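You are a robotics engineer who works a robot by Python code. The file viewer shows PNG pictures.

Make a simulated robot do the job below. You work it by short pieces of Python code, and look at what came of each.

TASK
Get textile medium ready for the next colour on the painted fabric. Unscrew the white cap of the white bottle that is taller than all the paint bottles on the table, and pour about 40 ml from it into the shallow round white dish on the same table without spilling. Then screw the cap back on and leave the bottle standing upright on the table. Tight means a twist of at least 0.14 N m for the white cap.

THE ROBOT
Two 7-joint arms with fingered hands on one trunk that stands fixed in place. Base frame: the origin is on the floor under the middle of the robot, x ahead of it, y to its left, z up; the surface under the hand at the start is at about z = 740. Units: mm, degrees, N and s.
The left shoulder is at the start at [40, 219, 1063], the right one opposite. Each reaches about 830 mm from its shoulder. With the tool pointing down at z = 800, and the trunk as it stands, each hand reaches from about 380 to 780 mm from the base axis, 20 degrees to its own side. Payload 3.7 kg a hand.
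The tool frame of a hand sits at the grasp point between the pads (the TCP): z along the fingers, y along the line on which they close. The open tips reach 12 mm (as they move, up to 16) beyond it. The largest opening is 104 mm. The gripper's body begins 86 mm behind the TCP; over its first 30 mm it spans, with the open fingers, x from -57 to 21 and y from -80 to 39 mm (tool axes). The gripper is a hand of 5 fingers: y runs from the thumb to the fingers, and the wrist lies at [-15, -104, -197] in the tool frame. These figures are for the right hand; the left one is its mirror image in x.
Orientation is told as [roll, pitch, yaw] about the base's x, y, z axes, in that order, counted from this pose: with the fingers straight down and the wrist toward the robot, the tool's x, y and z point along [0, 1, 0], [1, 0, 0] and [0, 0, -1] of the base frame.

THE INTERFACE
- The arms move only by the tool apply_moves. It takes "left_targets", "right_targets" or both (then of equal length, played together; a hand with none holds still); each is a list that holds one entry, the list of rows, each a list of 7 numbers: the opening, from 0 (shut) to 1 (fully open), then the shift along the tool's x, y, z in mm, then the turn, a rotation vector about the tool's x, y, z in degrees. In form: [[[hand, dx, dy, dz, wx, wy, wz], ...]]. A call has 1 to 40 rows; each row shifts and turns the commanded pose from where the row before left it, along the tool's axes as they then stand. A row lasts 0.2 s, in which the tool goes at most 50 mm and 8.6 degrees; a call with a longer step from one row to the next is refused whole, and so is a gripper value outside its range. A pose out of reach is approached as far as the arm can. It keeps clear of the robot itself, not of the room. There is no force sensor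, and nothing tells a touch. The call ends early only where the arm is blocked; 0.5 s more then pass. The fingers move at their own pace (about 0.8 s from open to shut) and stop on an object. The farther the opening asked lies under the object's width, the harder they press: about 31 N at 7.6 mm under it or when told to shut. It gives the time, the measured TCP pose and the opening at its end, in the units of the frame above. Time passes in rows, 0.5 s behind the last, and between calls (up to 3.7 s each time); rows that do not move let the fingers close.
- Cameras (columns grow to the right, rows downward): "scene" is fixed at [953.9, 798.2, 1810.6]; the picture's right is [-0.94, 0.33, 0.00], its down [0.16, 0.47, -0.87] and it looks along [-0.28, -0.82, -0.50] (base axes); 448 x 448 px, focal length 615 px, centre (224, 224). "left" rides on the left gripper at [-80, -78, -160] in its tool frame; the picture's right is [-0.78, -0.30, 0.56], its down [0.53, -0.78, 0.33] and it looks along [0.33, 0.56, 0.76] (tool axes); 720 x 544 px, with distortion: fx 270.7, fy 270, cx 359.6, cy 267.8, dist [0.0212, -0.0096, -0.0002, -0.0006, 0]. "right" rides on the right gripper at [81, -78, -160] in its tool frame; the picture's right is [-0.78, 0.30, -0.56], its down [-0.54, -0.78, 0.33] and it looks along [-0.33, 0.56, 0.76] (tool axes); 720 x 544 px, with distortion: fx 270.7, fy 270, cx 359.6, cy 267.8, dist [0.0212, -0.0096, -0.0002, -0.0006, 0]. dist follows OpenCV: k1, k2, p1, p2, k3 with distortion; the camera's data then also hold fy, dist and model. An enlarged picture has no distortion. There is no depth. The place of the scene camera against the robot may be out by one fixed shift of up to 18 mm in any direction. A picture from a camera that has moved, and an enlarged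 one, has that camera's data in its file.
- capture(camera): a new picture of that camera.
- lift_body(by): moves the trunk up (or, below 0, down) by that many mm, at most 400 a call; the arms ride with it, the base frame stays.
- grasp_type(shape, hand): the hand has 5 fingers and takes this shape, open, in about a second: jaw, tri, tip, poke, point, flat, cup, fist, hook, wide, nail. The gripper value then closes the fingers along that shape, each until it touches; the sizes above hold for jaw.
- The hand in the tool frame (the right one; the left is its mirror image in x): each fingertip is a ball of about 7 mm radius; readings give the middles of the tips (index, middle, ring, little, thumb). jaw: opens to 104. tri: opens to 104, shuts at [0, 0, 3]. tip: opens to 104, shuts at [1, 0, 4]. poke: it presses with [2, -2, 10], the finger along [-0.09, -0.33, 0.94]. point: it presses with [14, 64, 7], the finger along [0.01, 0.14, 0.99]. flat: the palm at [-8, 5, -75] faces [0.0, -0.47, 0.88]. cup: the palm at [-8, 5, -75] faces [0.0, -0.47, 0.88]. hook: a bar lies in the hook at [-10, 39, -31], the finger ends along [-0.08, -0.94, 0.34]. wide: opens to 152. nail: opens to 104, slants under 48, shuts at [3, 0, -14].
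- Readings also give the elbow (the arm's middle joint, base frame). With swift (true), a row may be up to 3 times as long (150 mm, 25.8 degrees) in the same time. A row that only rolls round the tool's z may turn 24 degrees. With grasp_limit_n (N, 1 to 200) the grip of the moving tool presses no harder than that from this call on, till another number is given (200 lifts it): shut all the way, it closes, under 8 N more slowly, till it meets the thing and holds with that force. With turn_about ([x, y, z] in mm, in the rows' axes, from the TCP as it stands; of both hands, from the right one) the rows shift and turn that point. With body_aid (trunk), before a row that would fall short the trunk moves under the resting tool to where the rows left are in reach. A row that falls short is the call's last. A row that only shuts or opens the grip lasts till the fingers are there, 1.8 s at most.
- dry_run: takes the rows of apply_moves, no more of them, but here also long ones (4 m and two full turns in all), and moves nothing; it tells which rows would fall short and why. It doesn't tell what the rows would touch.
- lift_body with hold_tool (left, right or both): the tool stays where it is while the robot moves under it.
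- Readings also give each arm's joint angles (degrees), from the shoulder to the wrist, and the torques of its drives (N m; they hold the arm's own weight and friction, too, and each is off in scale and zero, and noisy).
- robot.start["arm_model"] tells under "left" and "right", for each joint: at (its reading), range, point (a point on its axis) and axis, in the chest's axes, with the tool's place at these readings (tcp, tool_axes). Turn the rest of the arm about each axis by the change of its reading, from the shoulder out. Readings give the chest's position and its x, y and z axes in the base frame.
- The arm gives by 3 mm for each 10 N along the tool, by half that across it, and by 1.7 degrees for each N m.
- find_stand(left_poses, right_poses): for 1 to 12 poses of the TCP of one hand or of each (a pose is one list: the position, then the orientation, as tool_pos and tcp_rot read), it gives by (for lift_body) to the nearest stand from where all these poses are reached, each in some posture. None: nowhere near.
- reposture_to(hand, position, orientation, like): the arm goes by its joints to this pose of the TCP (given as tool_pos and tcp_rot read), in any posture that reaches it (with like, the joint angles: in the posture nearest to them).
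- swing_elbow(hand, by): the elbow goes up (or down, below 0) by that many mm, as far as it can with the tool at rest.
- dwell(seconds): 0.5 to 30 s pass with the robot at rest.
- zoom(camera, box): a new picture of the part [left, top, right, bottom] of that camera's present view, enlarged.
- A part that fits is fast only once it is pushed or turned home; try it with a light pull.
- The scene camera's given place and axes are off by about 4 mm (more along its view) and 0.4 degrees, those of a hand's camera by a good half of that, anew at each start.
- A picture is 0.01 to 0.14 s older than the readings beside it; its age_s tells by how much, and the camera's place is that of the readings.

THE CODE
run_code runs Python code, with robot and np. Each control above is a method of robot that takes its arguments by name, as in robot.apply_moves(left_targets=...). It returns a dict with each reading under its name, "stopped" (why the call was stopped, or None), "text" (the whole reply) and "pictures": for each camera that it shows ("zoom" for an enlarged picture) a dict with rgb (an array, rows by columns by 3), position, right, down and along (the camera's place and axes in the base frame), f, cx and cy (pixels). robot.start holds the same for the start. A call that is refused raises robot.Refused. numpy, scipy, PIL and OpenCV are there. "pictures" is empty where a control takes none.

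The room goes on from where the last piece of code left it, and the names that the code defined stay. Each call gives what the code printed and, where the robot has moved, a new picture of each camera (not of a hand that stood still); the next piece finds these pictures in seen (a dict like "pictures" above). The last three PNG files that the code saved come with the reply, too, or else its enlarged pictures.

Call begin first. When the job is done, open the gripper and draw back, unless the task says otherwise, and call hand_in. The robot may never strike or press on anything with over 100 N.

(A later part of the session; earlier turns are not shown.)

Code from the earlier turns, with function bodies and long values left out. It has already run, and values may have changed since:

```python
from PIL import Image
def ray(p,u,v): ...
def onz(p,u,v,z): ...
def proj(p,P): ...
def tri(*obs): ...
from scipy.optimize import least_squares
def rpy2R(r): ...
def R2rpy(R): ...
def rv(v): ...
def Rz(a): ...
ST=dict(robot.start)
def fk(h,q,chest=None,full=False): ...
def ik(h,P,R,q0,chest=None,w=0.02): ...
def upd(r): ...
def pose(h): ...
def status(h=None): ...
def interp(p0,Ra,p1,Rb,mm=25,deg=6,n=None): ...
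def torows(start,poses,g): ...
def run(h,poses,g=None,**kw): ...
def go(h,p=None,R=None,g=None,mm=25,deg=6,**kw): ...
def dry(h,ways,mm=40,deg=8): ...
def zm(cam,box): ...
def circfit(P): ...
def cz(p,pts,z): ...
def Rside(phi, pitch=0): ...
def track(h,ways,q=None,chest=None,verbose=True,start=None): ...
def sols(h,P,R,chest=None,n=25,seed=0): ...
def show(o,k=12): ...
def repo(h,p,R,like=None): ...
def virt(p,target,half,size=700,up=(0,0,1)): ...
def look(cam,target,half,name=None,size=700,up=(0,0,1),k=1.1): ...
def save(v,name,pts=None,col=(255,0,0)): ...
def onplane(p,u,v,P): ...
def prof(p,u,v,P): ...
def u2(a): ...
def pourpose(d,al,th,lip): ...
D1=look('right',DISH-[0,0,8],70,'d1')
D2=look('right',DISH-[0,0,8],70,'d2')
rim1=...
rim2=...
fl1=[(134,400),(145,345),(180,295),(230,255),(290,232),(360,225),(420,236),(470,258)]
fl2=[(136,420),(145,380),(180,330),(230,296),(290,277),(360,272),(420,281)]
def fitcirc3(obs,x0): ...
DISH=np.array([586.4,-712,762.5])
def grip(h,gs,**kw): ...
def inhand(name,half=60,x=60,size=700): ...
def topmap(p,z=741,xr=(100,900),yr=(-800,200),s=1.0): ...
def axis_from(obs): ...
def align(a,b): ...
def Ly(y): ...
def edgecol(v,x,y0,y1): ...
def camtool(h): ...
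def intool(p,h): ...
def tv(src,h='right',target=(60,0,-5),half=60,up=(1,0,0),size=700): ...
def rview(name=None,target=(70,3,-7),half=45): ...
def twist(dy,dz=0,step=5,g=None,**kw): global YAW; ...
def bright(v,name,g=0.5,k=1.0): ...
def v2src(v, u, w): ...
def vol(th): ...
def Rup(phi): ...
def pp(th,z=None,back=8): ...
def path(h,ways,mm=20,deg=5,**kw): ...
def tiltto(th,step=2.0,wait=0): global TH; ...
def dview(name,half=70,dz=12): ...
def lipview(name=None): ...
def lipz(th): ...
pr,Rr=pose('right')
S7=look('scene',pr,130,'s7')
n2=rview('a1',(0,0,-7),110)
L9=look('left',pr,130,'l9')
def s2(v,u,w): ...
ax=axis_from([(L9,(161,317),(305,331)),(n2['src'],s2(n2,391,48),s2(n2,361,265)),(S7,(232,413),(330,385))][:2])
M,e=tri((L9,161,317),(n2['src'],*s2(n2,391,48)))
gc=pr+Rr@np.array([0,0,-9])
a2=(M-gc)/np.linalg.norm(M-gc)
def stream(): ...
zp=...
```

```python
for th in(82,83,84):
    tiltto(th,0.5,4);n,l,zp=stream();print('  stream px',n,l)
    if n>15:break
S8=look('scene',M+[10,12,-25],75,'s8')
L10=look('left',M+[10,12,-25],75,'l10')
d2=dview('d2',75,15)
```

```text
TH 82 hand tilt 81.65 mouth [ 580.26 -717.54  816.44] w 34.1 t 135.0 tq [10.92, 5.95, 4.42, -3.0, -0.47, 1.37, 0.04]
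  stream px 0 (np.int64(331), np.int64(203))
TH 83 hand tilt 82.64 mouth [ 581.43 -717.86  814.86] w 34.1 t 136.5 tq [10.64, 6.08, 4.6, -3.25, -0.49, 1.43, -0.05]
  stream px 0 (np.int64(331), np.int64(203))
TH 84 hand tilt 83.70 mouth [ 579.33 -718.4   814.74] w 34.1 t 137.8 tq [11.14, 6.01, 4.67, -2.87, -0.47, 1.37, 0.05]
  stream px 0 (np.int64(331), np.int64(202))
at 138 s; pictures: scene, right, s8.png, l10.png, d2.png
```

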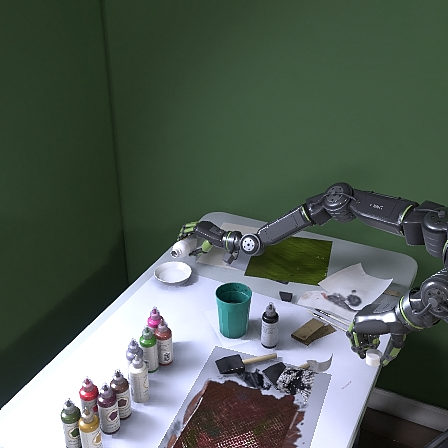

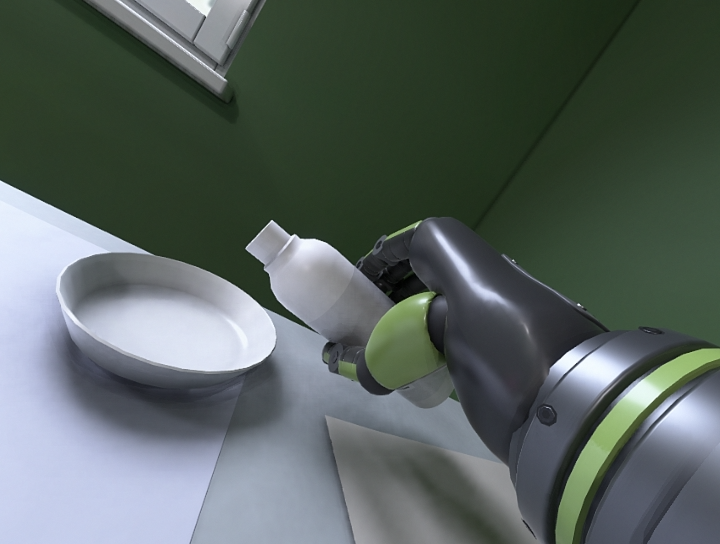

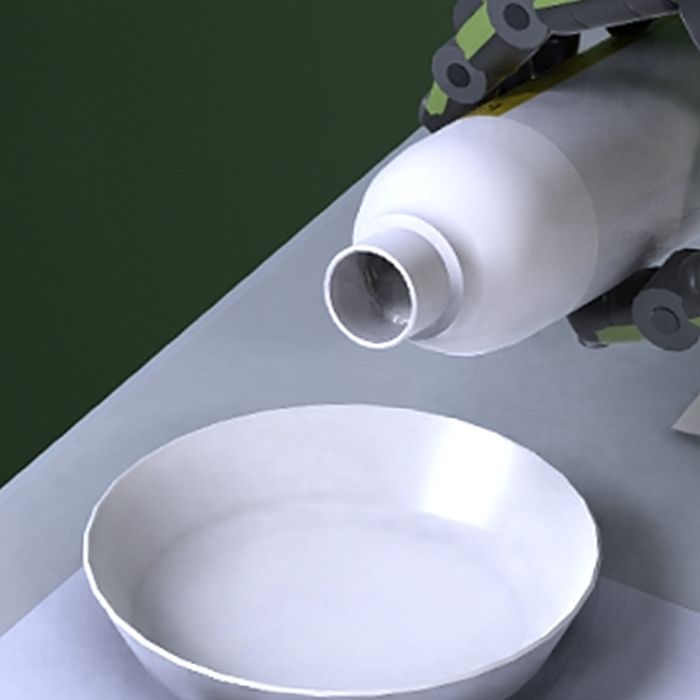

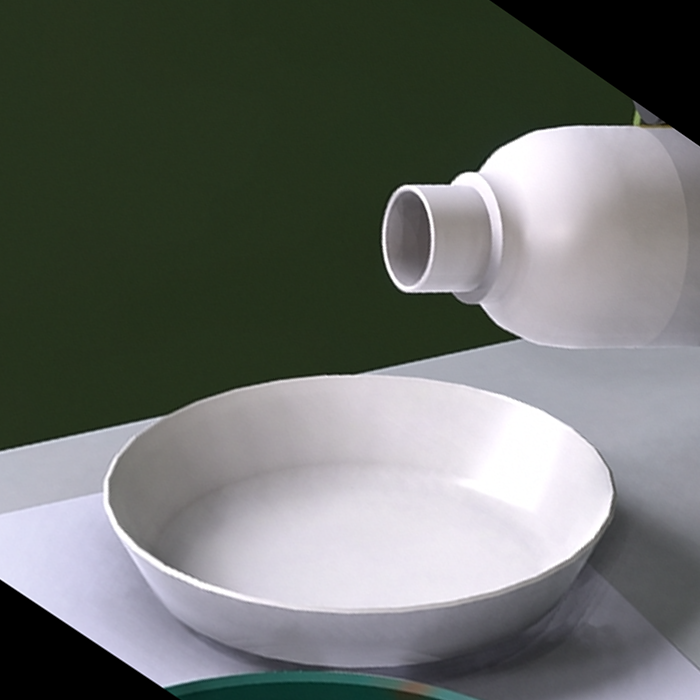

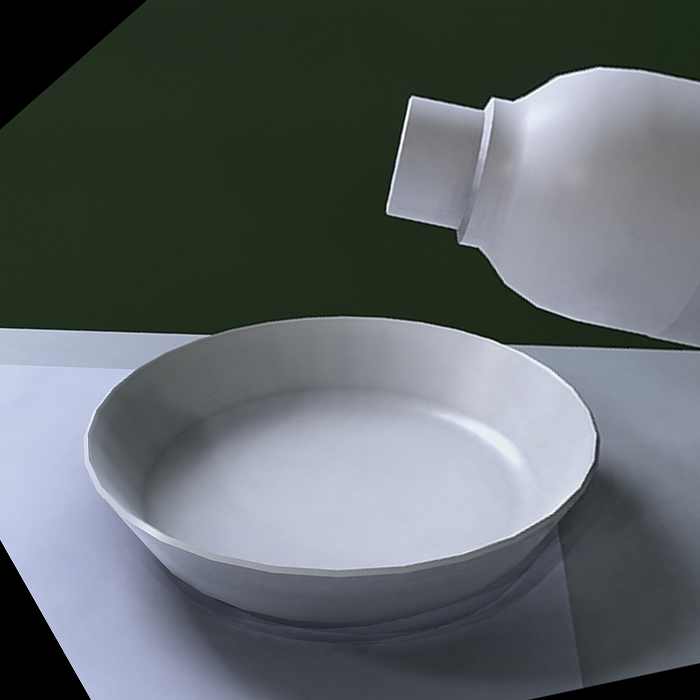

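```python
DEMPTY=d2;LEMPTY=L10;SEMPTY=S8
for th in(84.7,85.4,86.1,86.8):
    tiltto(th,0.35,4);n,l,zp=stream();print('  stream px',n,l)
    if n>15:break
S8=look('scene',M+[10,12,-25],75,'s8')
L10=look('left',M+[10,12,-25],75,'l10')
d2=dview('d2',75,15)
```

```text
TH 84.7 hand tilt 84.46 mouth [ 580.33 -718.93  815.51] w 34.1 t 139.6 tq [11.01, 6.16, 4.41, -2.94, -0.49, 1.38, 0.02]
  stream px 0 (np.int64(331), np.int64(201))
TH 85.4 hand tilt 84.98 mouth [ 580.69 -718.69  815.17] w 34.1 t 141.1 tq [10.87, 6.14, 4.6, -2.74, -0.5, 1.35, 0.04]
  stream px 0 (np.int64(328), np.int64(204))
TH 86.1 hand tilt 85.85 mouth [ 580.34 -718.1   816.07] w 34.1 t 142.5 tq [10.84, 6.27, 4.93, -2.92, -0.53, 1.39, 0.03]
  stream px 158 (np.int64(260), np.int64(229))
at 144 s; pictures: scene, right, s8.png, l10.png, d2.png
```

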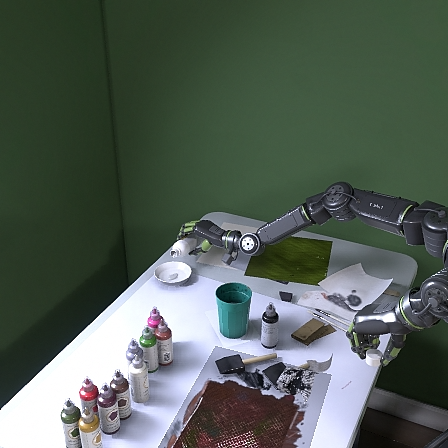

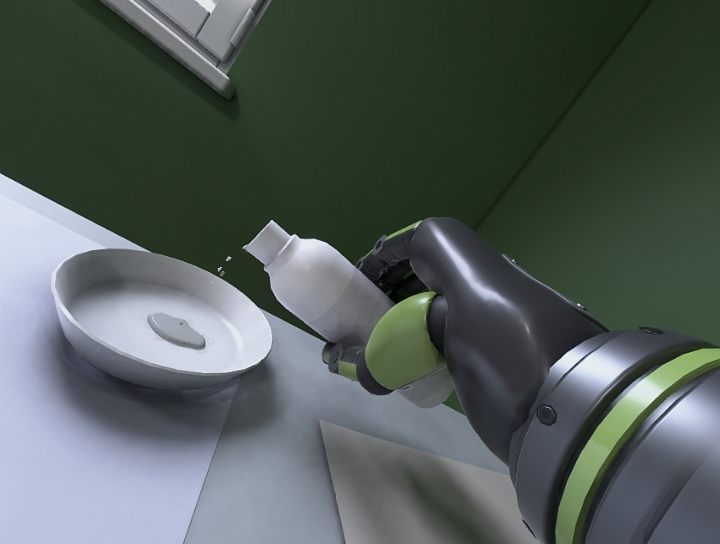

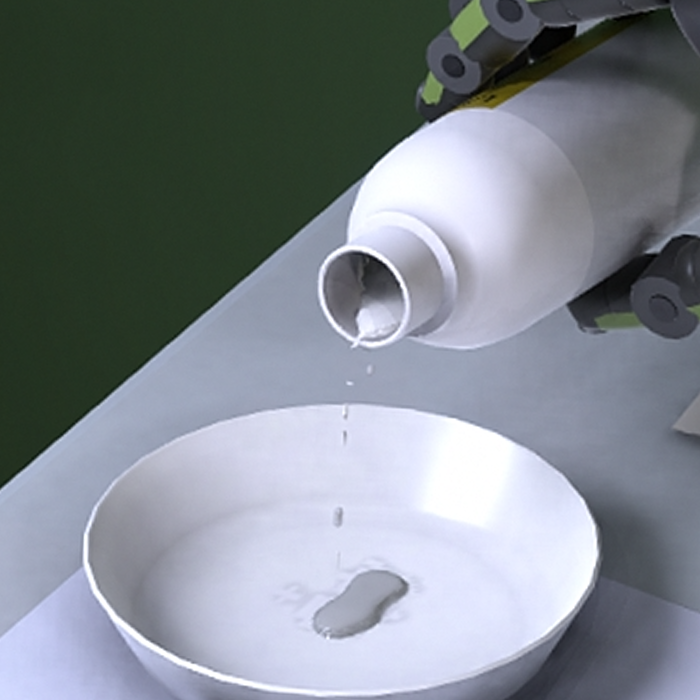

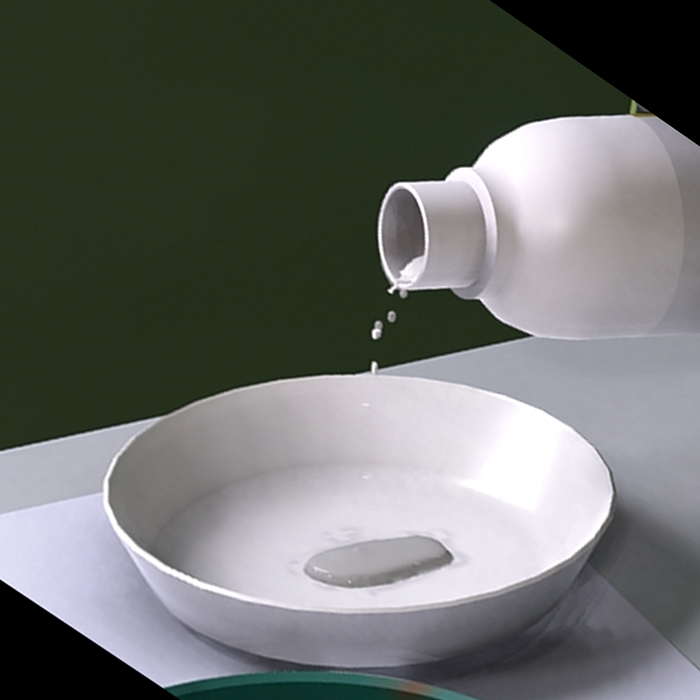

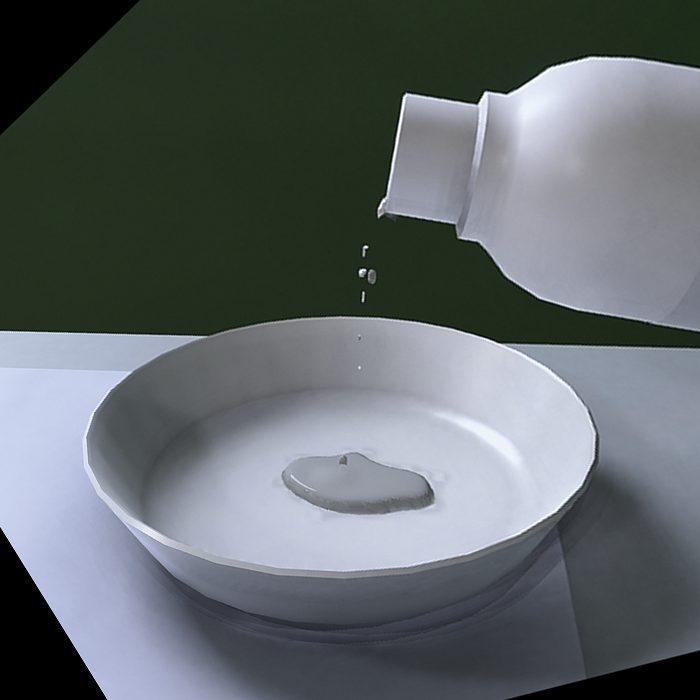

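```python
tiltto(87.1,0.35,5);d2=dview('d2',75,15)
upd(robot.dwell(seconds=2));print(ST['time']);d3=dview('d3',75,15)
```

```text
TH 87.1 hand tilt 86.85 mouth [ 580.8  -717.49  815.2 ] w 34.1 t 147.0 tq [10.74, 5.86, 4.65, -2.87, -0.49, 1.31, 0.0]
150.1
at 150 s; pictures: scene, d2.png, d3.png
```

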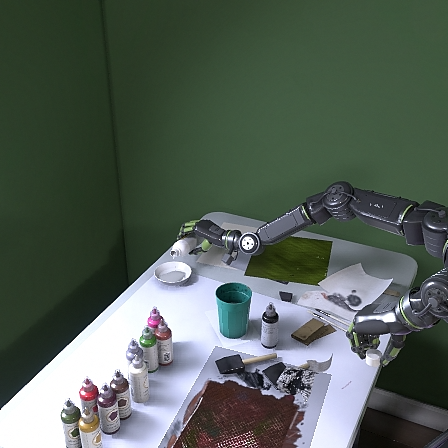

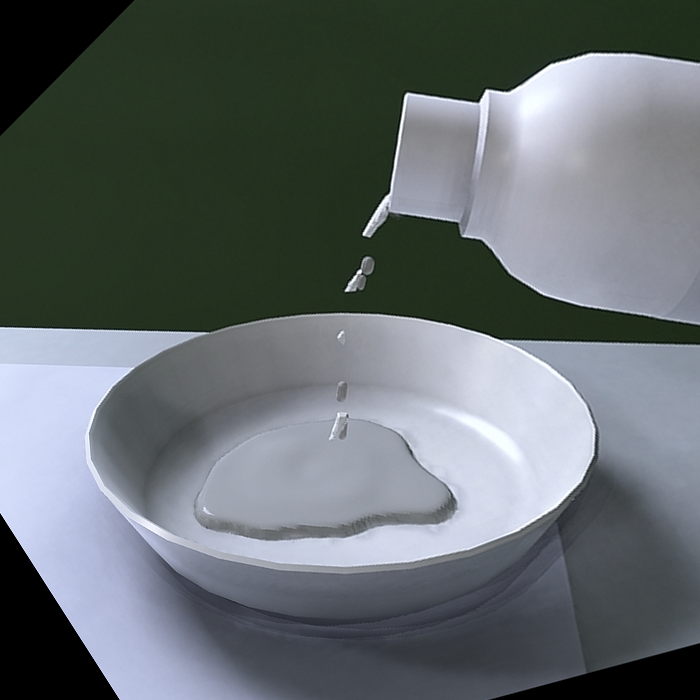

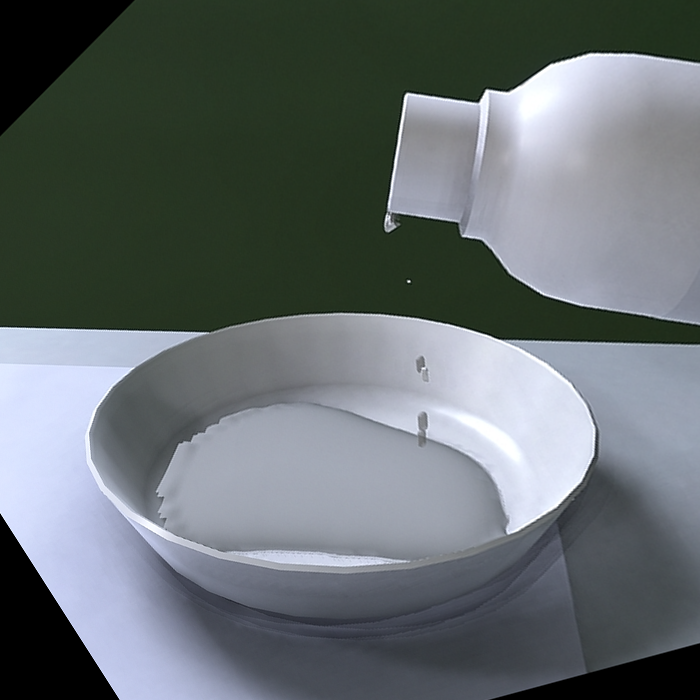

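```python
tiltto(88.3,0.4,5);d2=dview('d2',75,15)
upd(robot.dwell(seconds=2));print(ST['time']);d3=dview('d3',75,15)
```

```text
TH 88.3 hand tilt 88.13 mouth [ 581.48 -717.58  814.83] w 34.1 t 155.7 tq [10.94, 5.63, 4.71, -2.82, -0.51, 1.34, 0.01]
158.5
at 159 s; pictures: scene, d2.png, d3.png
```

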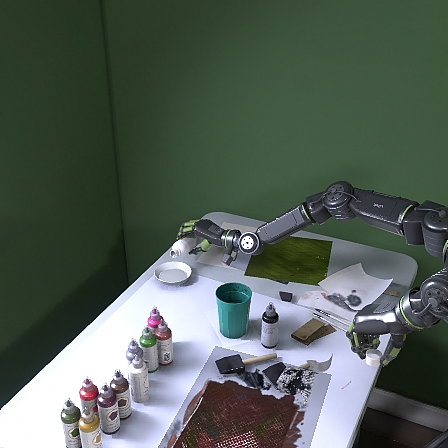

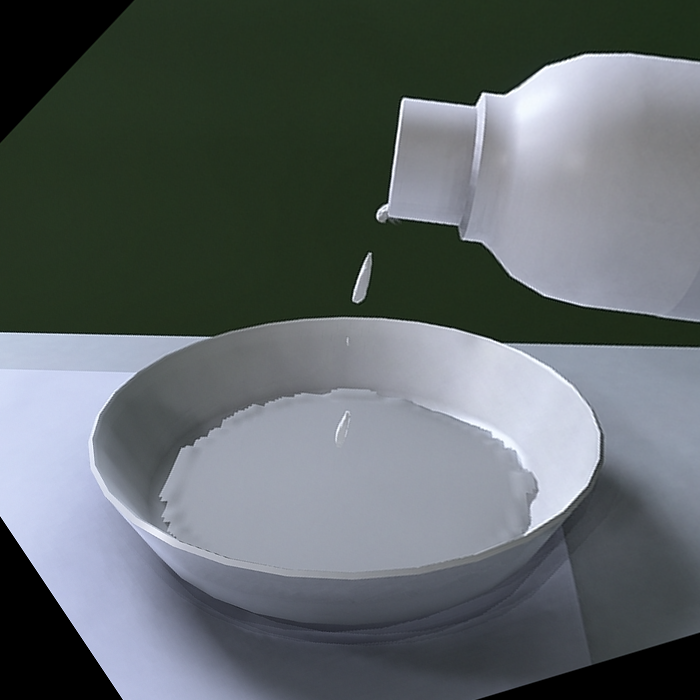

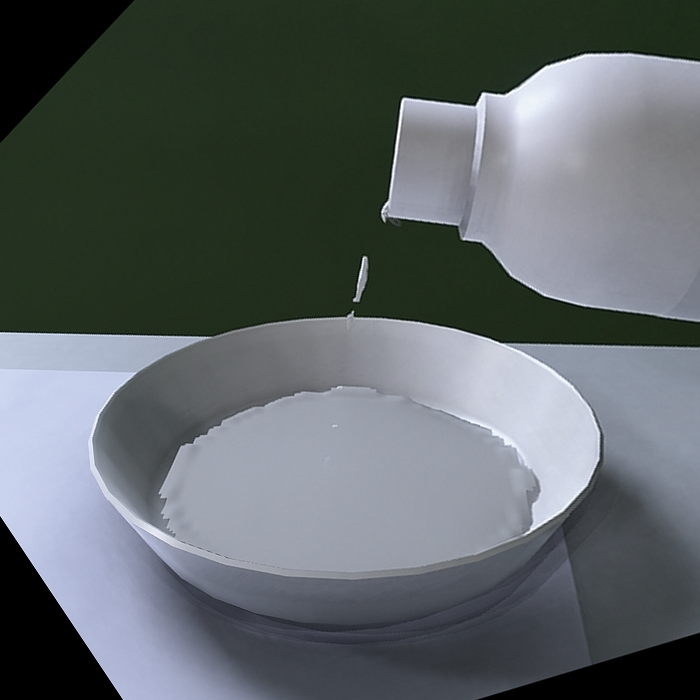

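```python
PUD=(L10,S8)
DP3=d3
tiltto(80,2.0,5)
E1=look('right',DISH+[0,0,-8],62,'e1',size=1000)
tiltto(62,2.5,2)
E2=look('right',DISH+[0,0,-8],62,'e2',size=1000)
```

```text
TH 80 hand tilt 79.85 mouth [ 580.71 -718.79  814.93] w 34.1 t 162.7 tq [11.04, 6.41, 4.35, -2.73, -0.36, 1.4, -0.02]
TH 62 hand tilt 61.75 mouth [ 576.33 -720.73  857.78] w 34.1 t 165.3 tq [10.1, 6.85, 4.47, -2.75, -0.52, 1.41, 0.06]
at 165 s; pictures: scene, right, e1.png, e2.png
```

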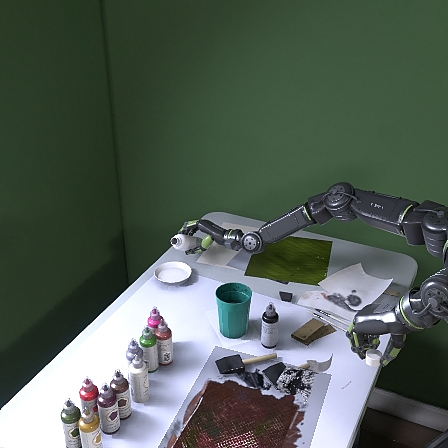

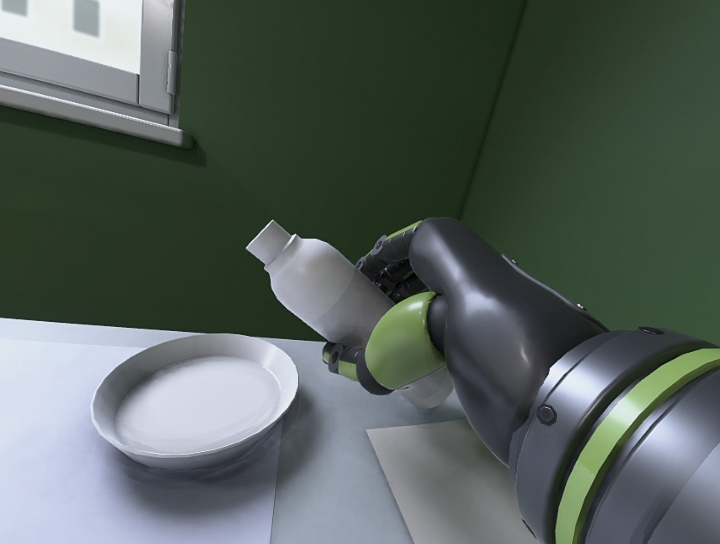

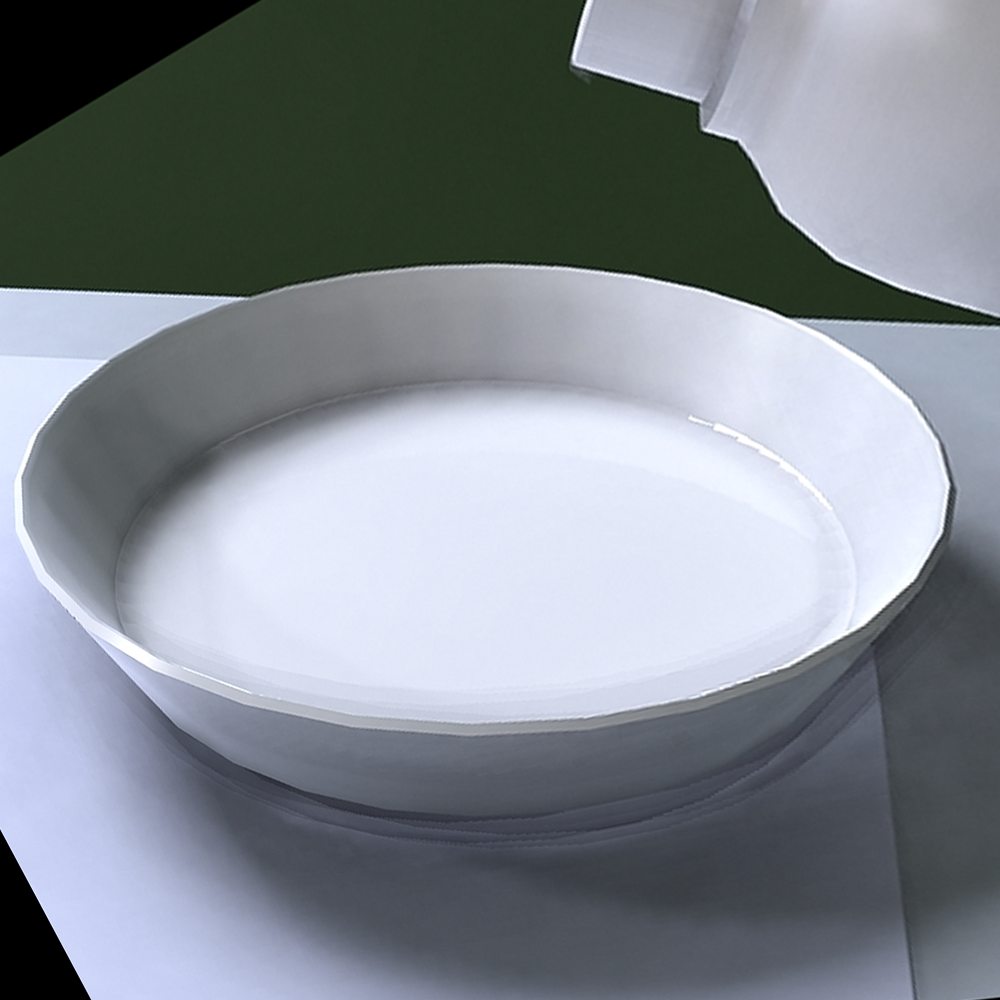

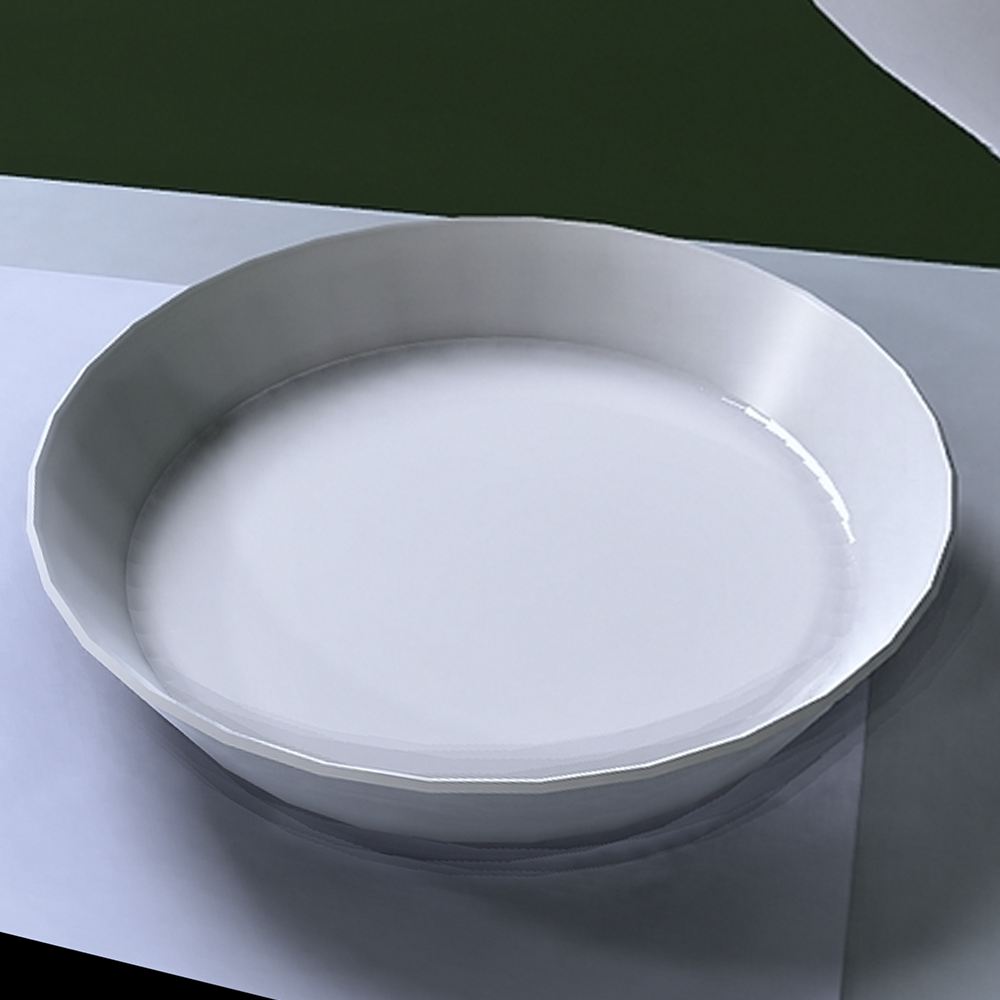

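```python
from scipy.ndimage import map_coordinates,gaussian_filter,gaussian_filter1d
def ring(c,r,z,angs): a=np.radians(angs);return np.c_[c[0]+r*np.cos(a),c[1]+r*np.sin(a),np.full(len(a),z)]
def samp(v,P,sig=0.8):
    g=v.setdefault('_g',gaussian_filter(v['rgb'].astype(float).mean(2),sig));uv=proj(v,P)
    return map_coordinates(g,[uv[:,1],uv[:,0]],order=1)
def topview(v,z,c=DISH,half=60,s=8):
    xs=np.arange(-half,half,1/s);A,B=np.meshgrid(xs,xs)
    d=np.array(c[:2])-v['position'][:2];d/=np.linalg.norm(d);rt=np.array([d[1],-d[0]])
    P=np.c_[c[0]+A.ravel()*rt[0]-B.ravel()*d[0],c[1]+A.ravel()*rt[1]-B.ravel()*d[1],np.full(A.size,z)]
    return samp(v,P).reshape(A.shape)
def hp(im,s=6,k=10):
    return np.clip(128+k*(im-gaussian_filter(im,s)),0,255).astype(np.uint8)
for n,v in(('e1',E1),('e2',E2)):
    Image.fromarray(hp(gaussian_filter(v['rgb'].astype(float).mean(2),1.2),6,14)).save(n+'h.png')
v=virt(DEMPTY['src'],DISH+[0,0,-8],62,1000);E0=v
Image.fromarray(hp(gaussian_filter(v['rgb'].astype(float).mean(2),1.2),8,14)).save('e0h.png')
```

```text
at 165 s; pictures: e1h.png, e2h.png, e0h.png
```

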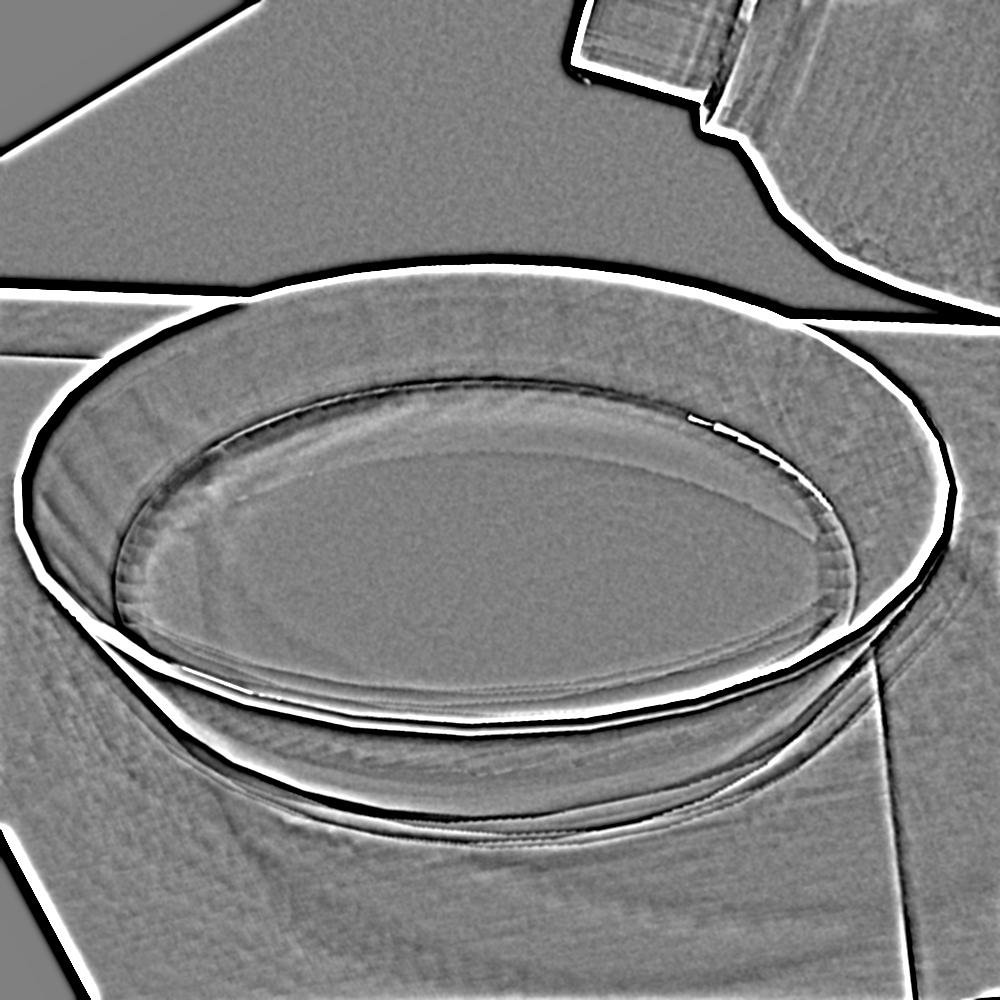

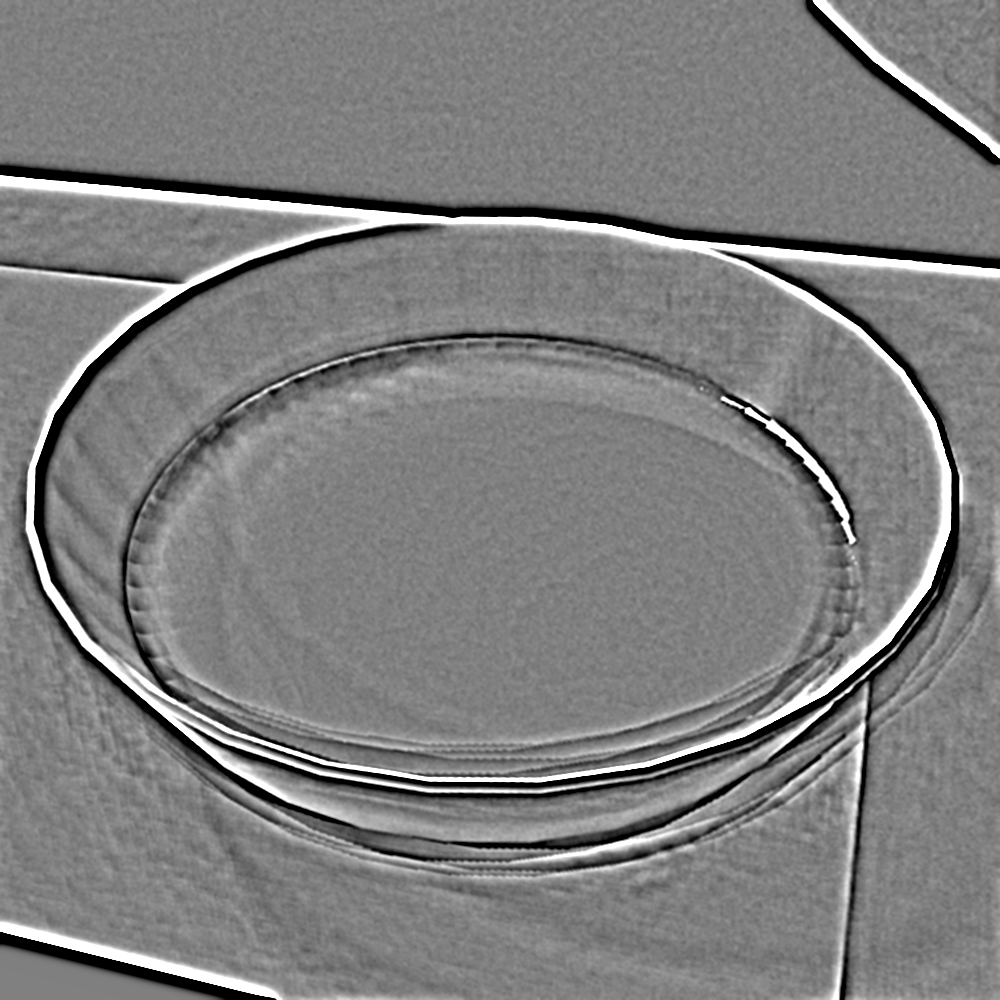

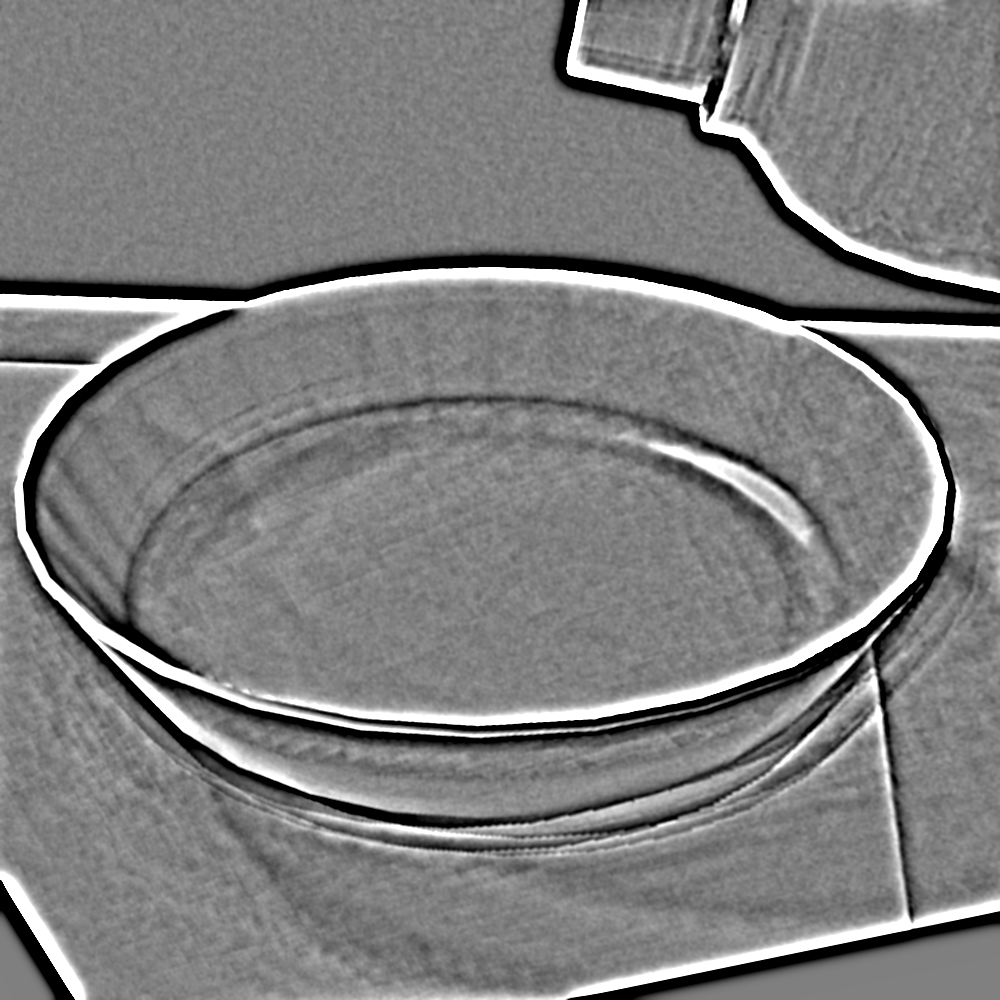

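```python
def concentric(v,rim,rings,RR=55.0):
    # find the rim plane height for which the rim has radius RR
    zs=np.array([755.,770.]);r=[cz(v,rim,z)[1] for z in zs];z0=zs[0]+(RR-r[0])/(r[1]-r[0])*15
    c,r0,sd=cz(v,rim,z0);out=[]
    for pts in rings:
        f=lambda x:[np.linalg.norm(onz(v,u,w,z0-x[0])[:2]-c)-x[1] for u,w in pts]
        s=least_squares(f,[15,45]);out.append((np.round(s.x,2),round(float(np.std(s.fun)),2)))
    print('rim z %.2f c %s sd %.2f'%(z0,c,sd),'rings(depth,r):',out);return z0,c,out
r1=[(19,490),(20,522),(40,570),(88,620),(165,668),(255,698),(350,716),(465,723),(580,718),(690,698),(790,665),(865,622),(920,575),(946,530),(950,488),(938,440),(905,395),(850,355),(780,318),(640,279),(495,266),(350,277),(250,302),(110,361),(62,402),(36,438)]
l1=[(115,590),(119,552),(140,510),(180,469),(230,437),(300,408),(400,385),(490,379),(580,387),(690,416),(760,450),(810,487),(835,515),(853,555),(858,590)]
r2=[(31,480),(31,525),(48,580),(85,640),(150,697),(230,740),(325,767),(430,780),(540,780),(645,766),(745,735),(825,695),(890,642),(932,587),(951,528),(951,472),(936,420),(905,372),(860,328),(800,290),(720,254),(610,228),(490,218),(380,227),(270,257),(185,292),(130,328),(85,372),(50,420)]
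l2=[(126,580),(131,535),(150,493),(190,445),(240,403),(300,372),(370,348),(440,337),(500,335),(560,339),(620,351),(690,377),(750,405),(800,447),(840,500),(855,545),(860,580),(857,620),(165,688),(135,635)]
r0=[(21,490),(22,530),(45,580),(90,625),(165,672),(255,700),(360,717),(475,723),(590,718),(700,697),(795,664),(868,622),(920,576),(945,532),(949,490),(936,442),(905,398),(850,356),(780,322),(640,282),(495,269),(350,280),(250,304),(105,364),(62,405),(36,442)]
o0=[(128,605),(135,565),(160,522),(200,483),(260,446),(330,419),(410,402),(490,398),(570,403),(650,423),(720,448),(780,485),(820,525),(843,575)]
i0=[(500,434),(560,439),(640,455),(700,482),(760,525),(788,570),(794,610),(400,445)]
concentric(E1,r1,[l1]);concentric(E2,r2,[l2]);concentric(E0,r0,[o0,i0])
concentric(D1,rim1,[fl1]);concentric(D2,rim2,[fl2])
for n,v in(('e0h',D1),('e1h',D2)):
    w=virt(v['src'],DISH+[0,0,-8],62,1000);globals()['W'+n]=w
    Image.fromarray(hp(gaussian_filter(w['rgb'].astype(float).mean(2),1.6),9,18)).save(n+'.png')
```

```text
rim z 762.34 c [ 588.6  -711.43] sd 0.30 rings(depth,r): [(array([14.89, 46.09]), 0.34)]
rim z 762.05 c [ 588.04 -712.02] sd 0.30 rings(depth,r): [(array([14.72, 46.07]), 0.32)]
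rim z 762.11 c [ 588.54 -711.3 ] sd 0.33 rings(depth,r): [(array([16.73, 44.46]), 0.43), (array([20.16, 39.41]), 0.44)]
rim z 762.53 c [ 586.7  -711.95] sd 0.37 rings(depth,r): [(array([17.5 , 44.88]), 0.44)]
rim z 762.22 c [ 586.65 -712.48] sd 0.23 rings(depth,r): [(array([16.55, 44.44]), 0.49)]
at 165 s; pictures: e0h.png, e1h.png
```

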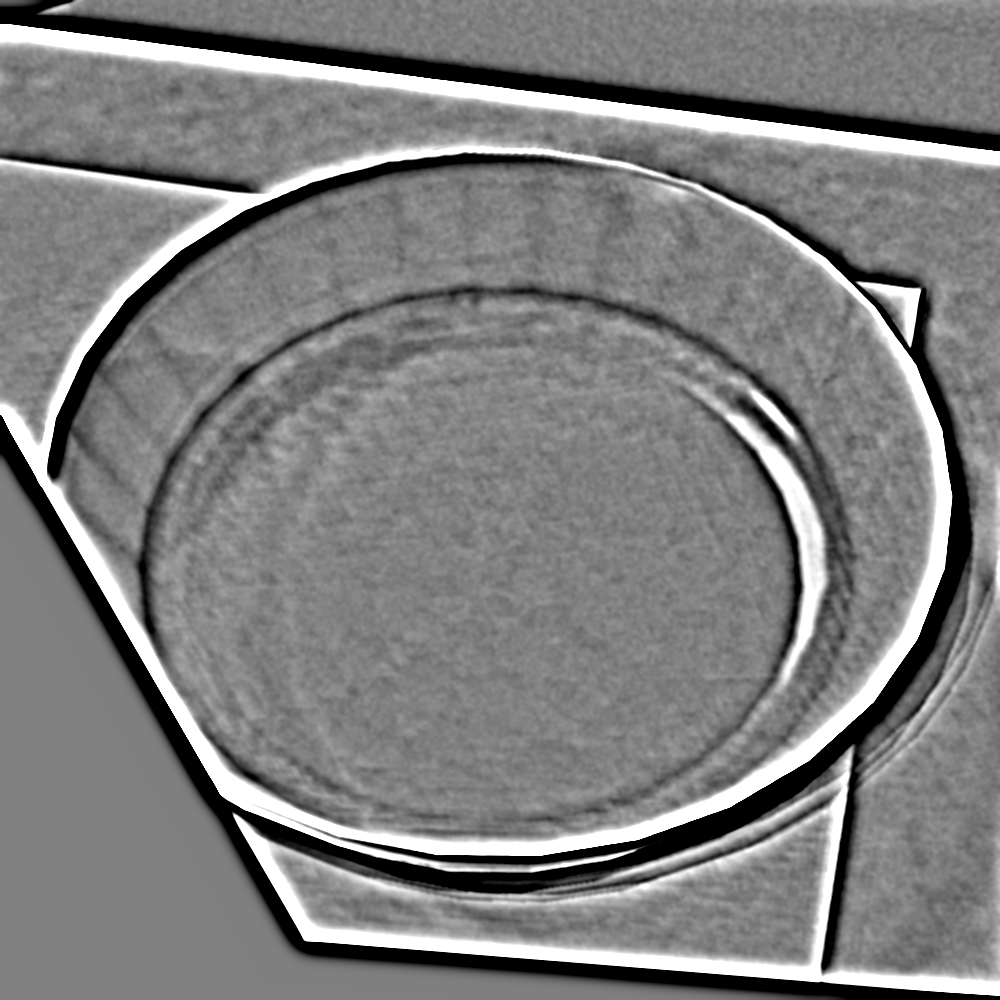

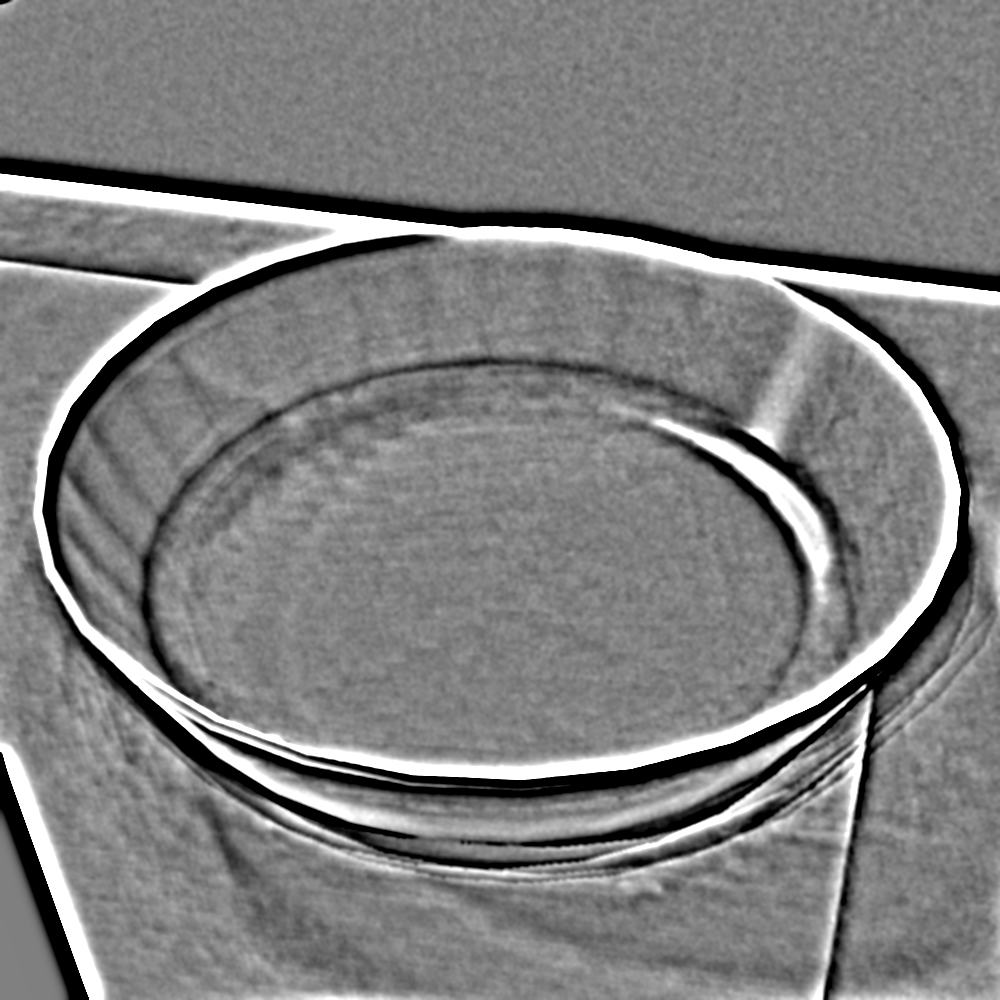

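```python
tiltto(84,2.5,1);print(stream()[:2])
tiltto(88.0,0.8,0)
tiltto(89.3,0.35,8);d2=dview('d2',75,15)
tiltto(89.3,1,12);d3=dview('d3',75,15);print(stream()[:2])
tiltto(80,2.0,8)
tiltto(62,2.5,4)
E3=look('right',DISH+[0,0,-8],62,'e3',size=1000)
```

```text
TH 84 hand tilt 83.90 mouth [ 579.61 -717.69  814.95] w 33.8 t 167.7 tq [10.5, 5.66, 4.68, -3.04, -0.52, 1.36, 0.08]
(0, (np.int64(332), np.int64(199)))
TH 88.0 hand tilt 87.72 mouth [ 580.23 -717.54  815.81] w 33.8 t 169.1 tq [10.65, 6.1, 4.33, -2.69, -0.6, 1.37, 0.05]
TH 89.3 hand tilt 89.06 mouth [ 582.55 -718.21  815.14] w 33.8 t 171.6 tq [10.94, 5.66, 4.79, -2.61, -0.52, 1.33, 0.04]
TH 89.3 hand tilt 89.06 mouth [ 582.55 -718.21  815.14] w 33.8 t 174.7 tq [10.99, 5.24, 4.48, -2.68, -0.48, 1.32, 0.04]
(0, (np.int64(240), np.int64(229)))
TH 80 hand tilt 79.94 mouth [ 579.04 -719.9   815.68] w 33.8 t 177.8 tq [10.57, 6.86, 4.25, -2.83, -0.43, 1.38, -0.01]
TH 62 hand tilt 62.02 mouth [ 576.43 -721.06  857.65] w 33.8 t 180.3 tq [10.74, 7.43, 4.32, -2.77, -0.4, 1.37, -0.01]
at 180 s; pictures: scene, d2.png, d3.png, e3.png
```

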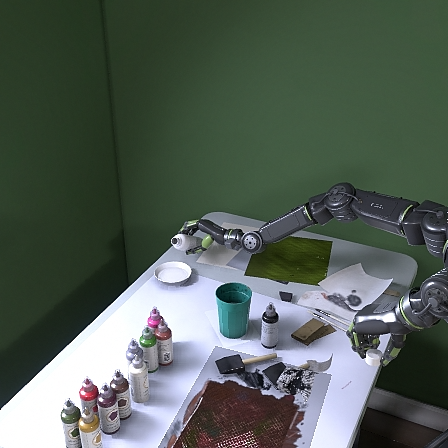

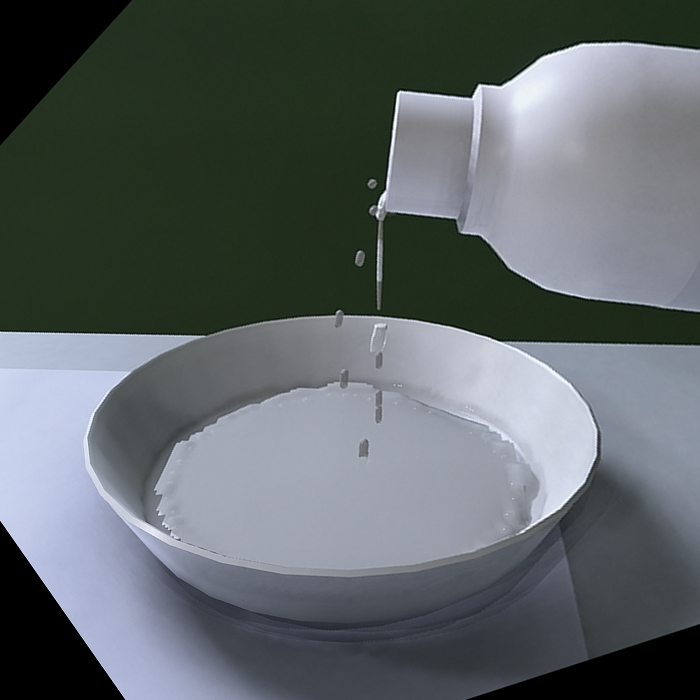

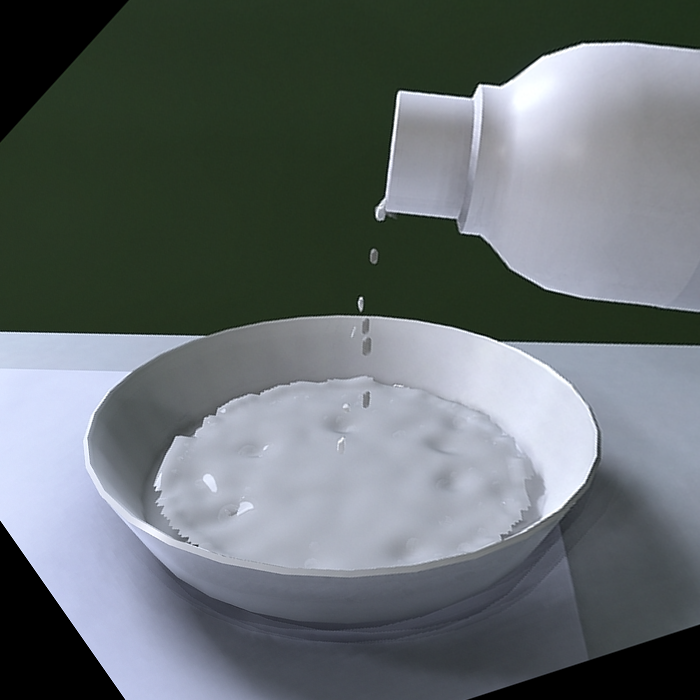

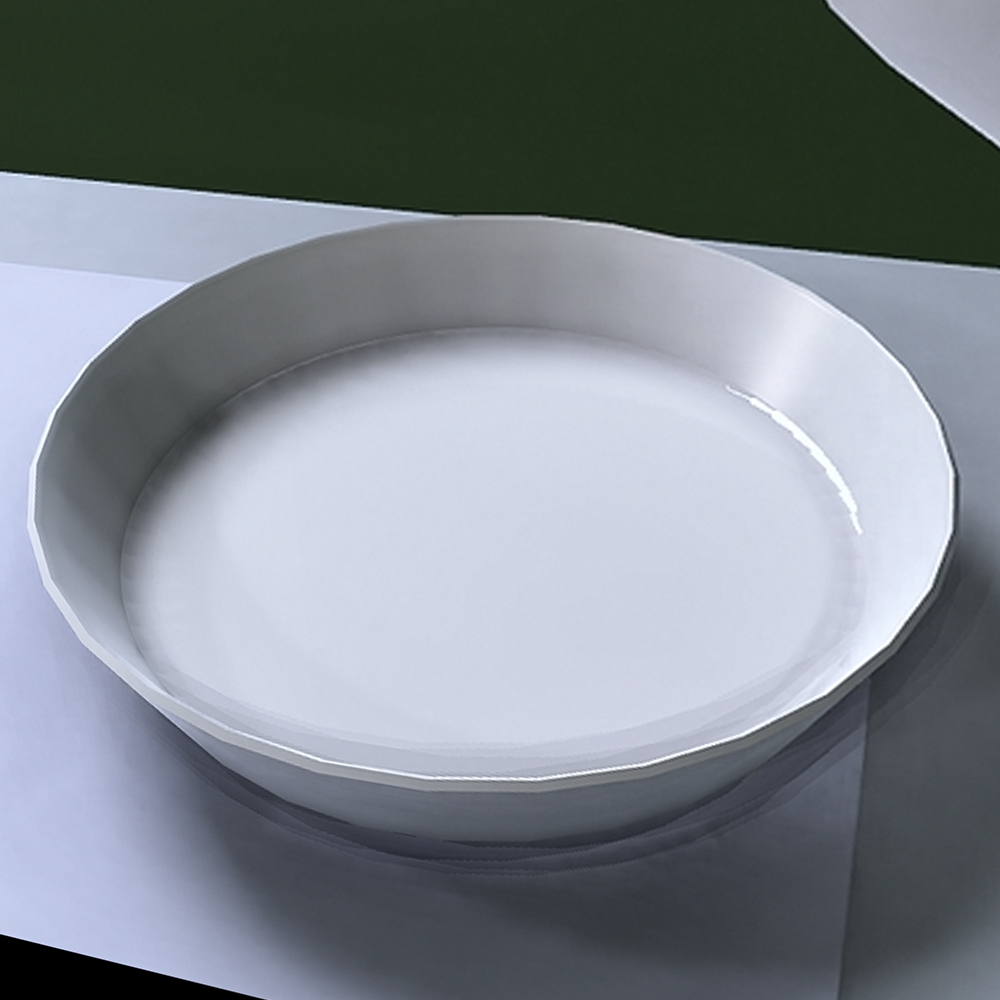

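```python
def rimfit(v,c0=(588.2,-711.8),z0=762.2):
    # brightest thin line = top of the rim; silhouette on the far side
    az=np.degrees(np.arctan2(*(np.array(c0)-v['position'][:2])[::-1]))
    pts=[]
    for a in np.r_[np.arange(40,321,4)]+az:
        rr=np.arange(52.5,57.5,0.05);P=np.c_[c0[0]+rr*np.cos(np.radians(a)),c0[1]+rr*np.sin(np.radians(a)),np.full(len(rr),z0)]
        g=samp(v,P);h=g-gaussian_filter1d(g,25,mode='nearest');i=np.argmax(h);pts.append(proj(v,P[i])[0])
    return pts
def level(v,show=None):
    pts=rimfit(v)
    for it in range(2):
        zs=np.array([755.,770.]);r=[cz(v,pts,z)[1] for z in zs];z0=zs[0]+(55-r[0])/(r[1]-r[0])*15
        c,_,sd=cz(v,pts,z0)
        pts=[p for p in pts if abs(np.linalg.norm(onz(v,*p,z0)[:2]-c)-55)<max(0.45,1.6*sd)]
    az=np.degrees(np.arctan2(*(c-v['position'][:2])[::-1]))
    ds=np.arange(-2,20,0.05);angs=np.arange(-100,100.1,0.25)
    U=np.array([samp(v,ring(c,54.6-d*0.58,z0-d,az-angs)) for d in ds])
    res=[]
    for a0,a1 in((-100,-80),(-80,-55),(-35,-15),(-15,15)):
        g=U[:,(angs>=a0)&(angs<a1)].mean(1);h=gaussian_filter1d(g,3)-gaussian_filter1d(g,14);m=(ds>9)&(ds<17)
        res.append(round(float(ds[m][np.argmin(h[m])]),2))
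    g=U[:,abs(angs)<15].mean(1);m=ds<3;top=ds[m][np.argmax(np.gradient(gaussian_filter1d(g,2))[m])]
    print('z0 %.2f c %s sd %.2f n %d'%(z0,c,sd,len(pts)),'edge depths',res,'far silhouette %.2f'%top)
    return U
Us=[level(v) for v in(E1,E2,E3)]
Image.fromarray(np.vstack([hp(U,10,12) for U in Us[1:]])).save('u.png')
```

```text
z0 762.51 c [ 589.2  -711.54] sd 0.14 n 66 edge depths [14.9, 16.45, 15.9, 14.9] far silhouette -0.25
z0 761.85 c [ 588.9  -712.28] sd 0.12 n 66 edge depths [14.7, 14.9, 15.9, 14.8] far silhouette -0.25
z0 762.12 c [ 588.74 -712.28] sd 0.21 n 65 edge depths [13.65, 13.85, 14.8, 13.7] far silhouette -0.25
at 180 s; pictures: u.png
```

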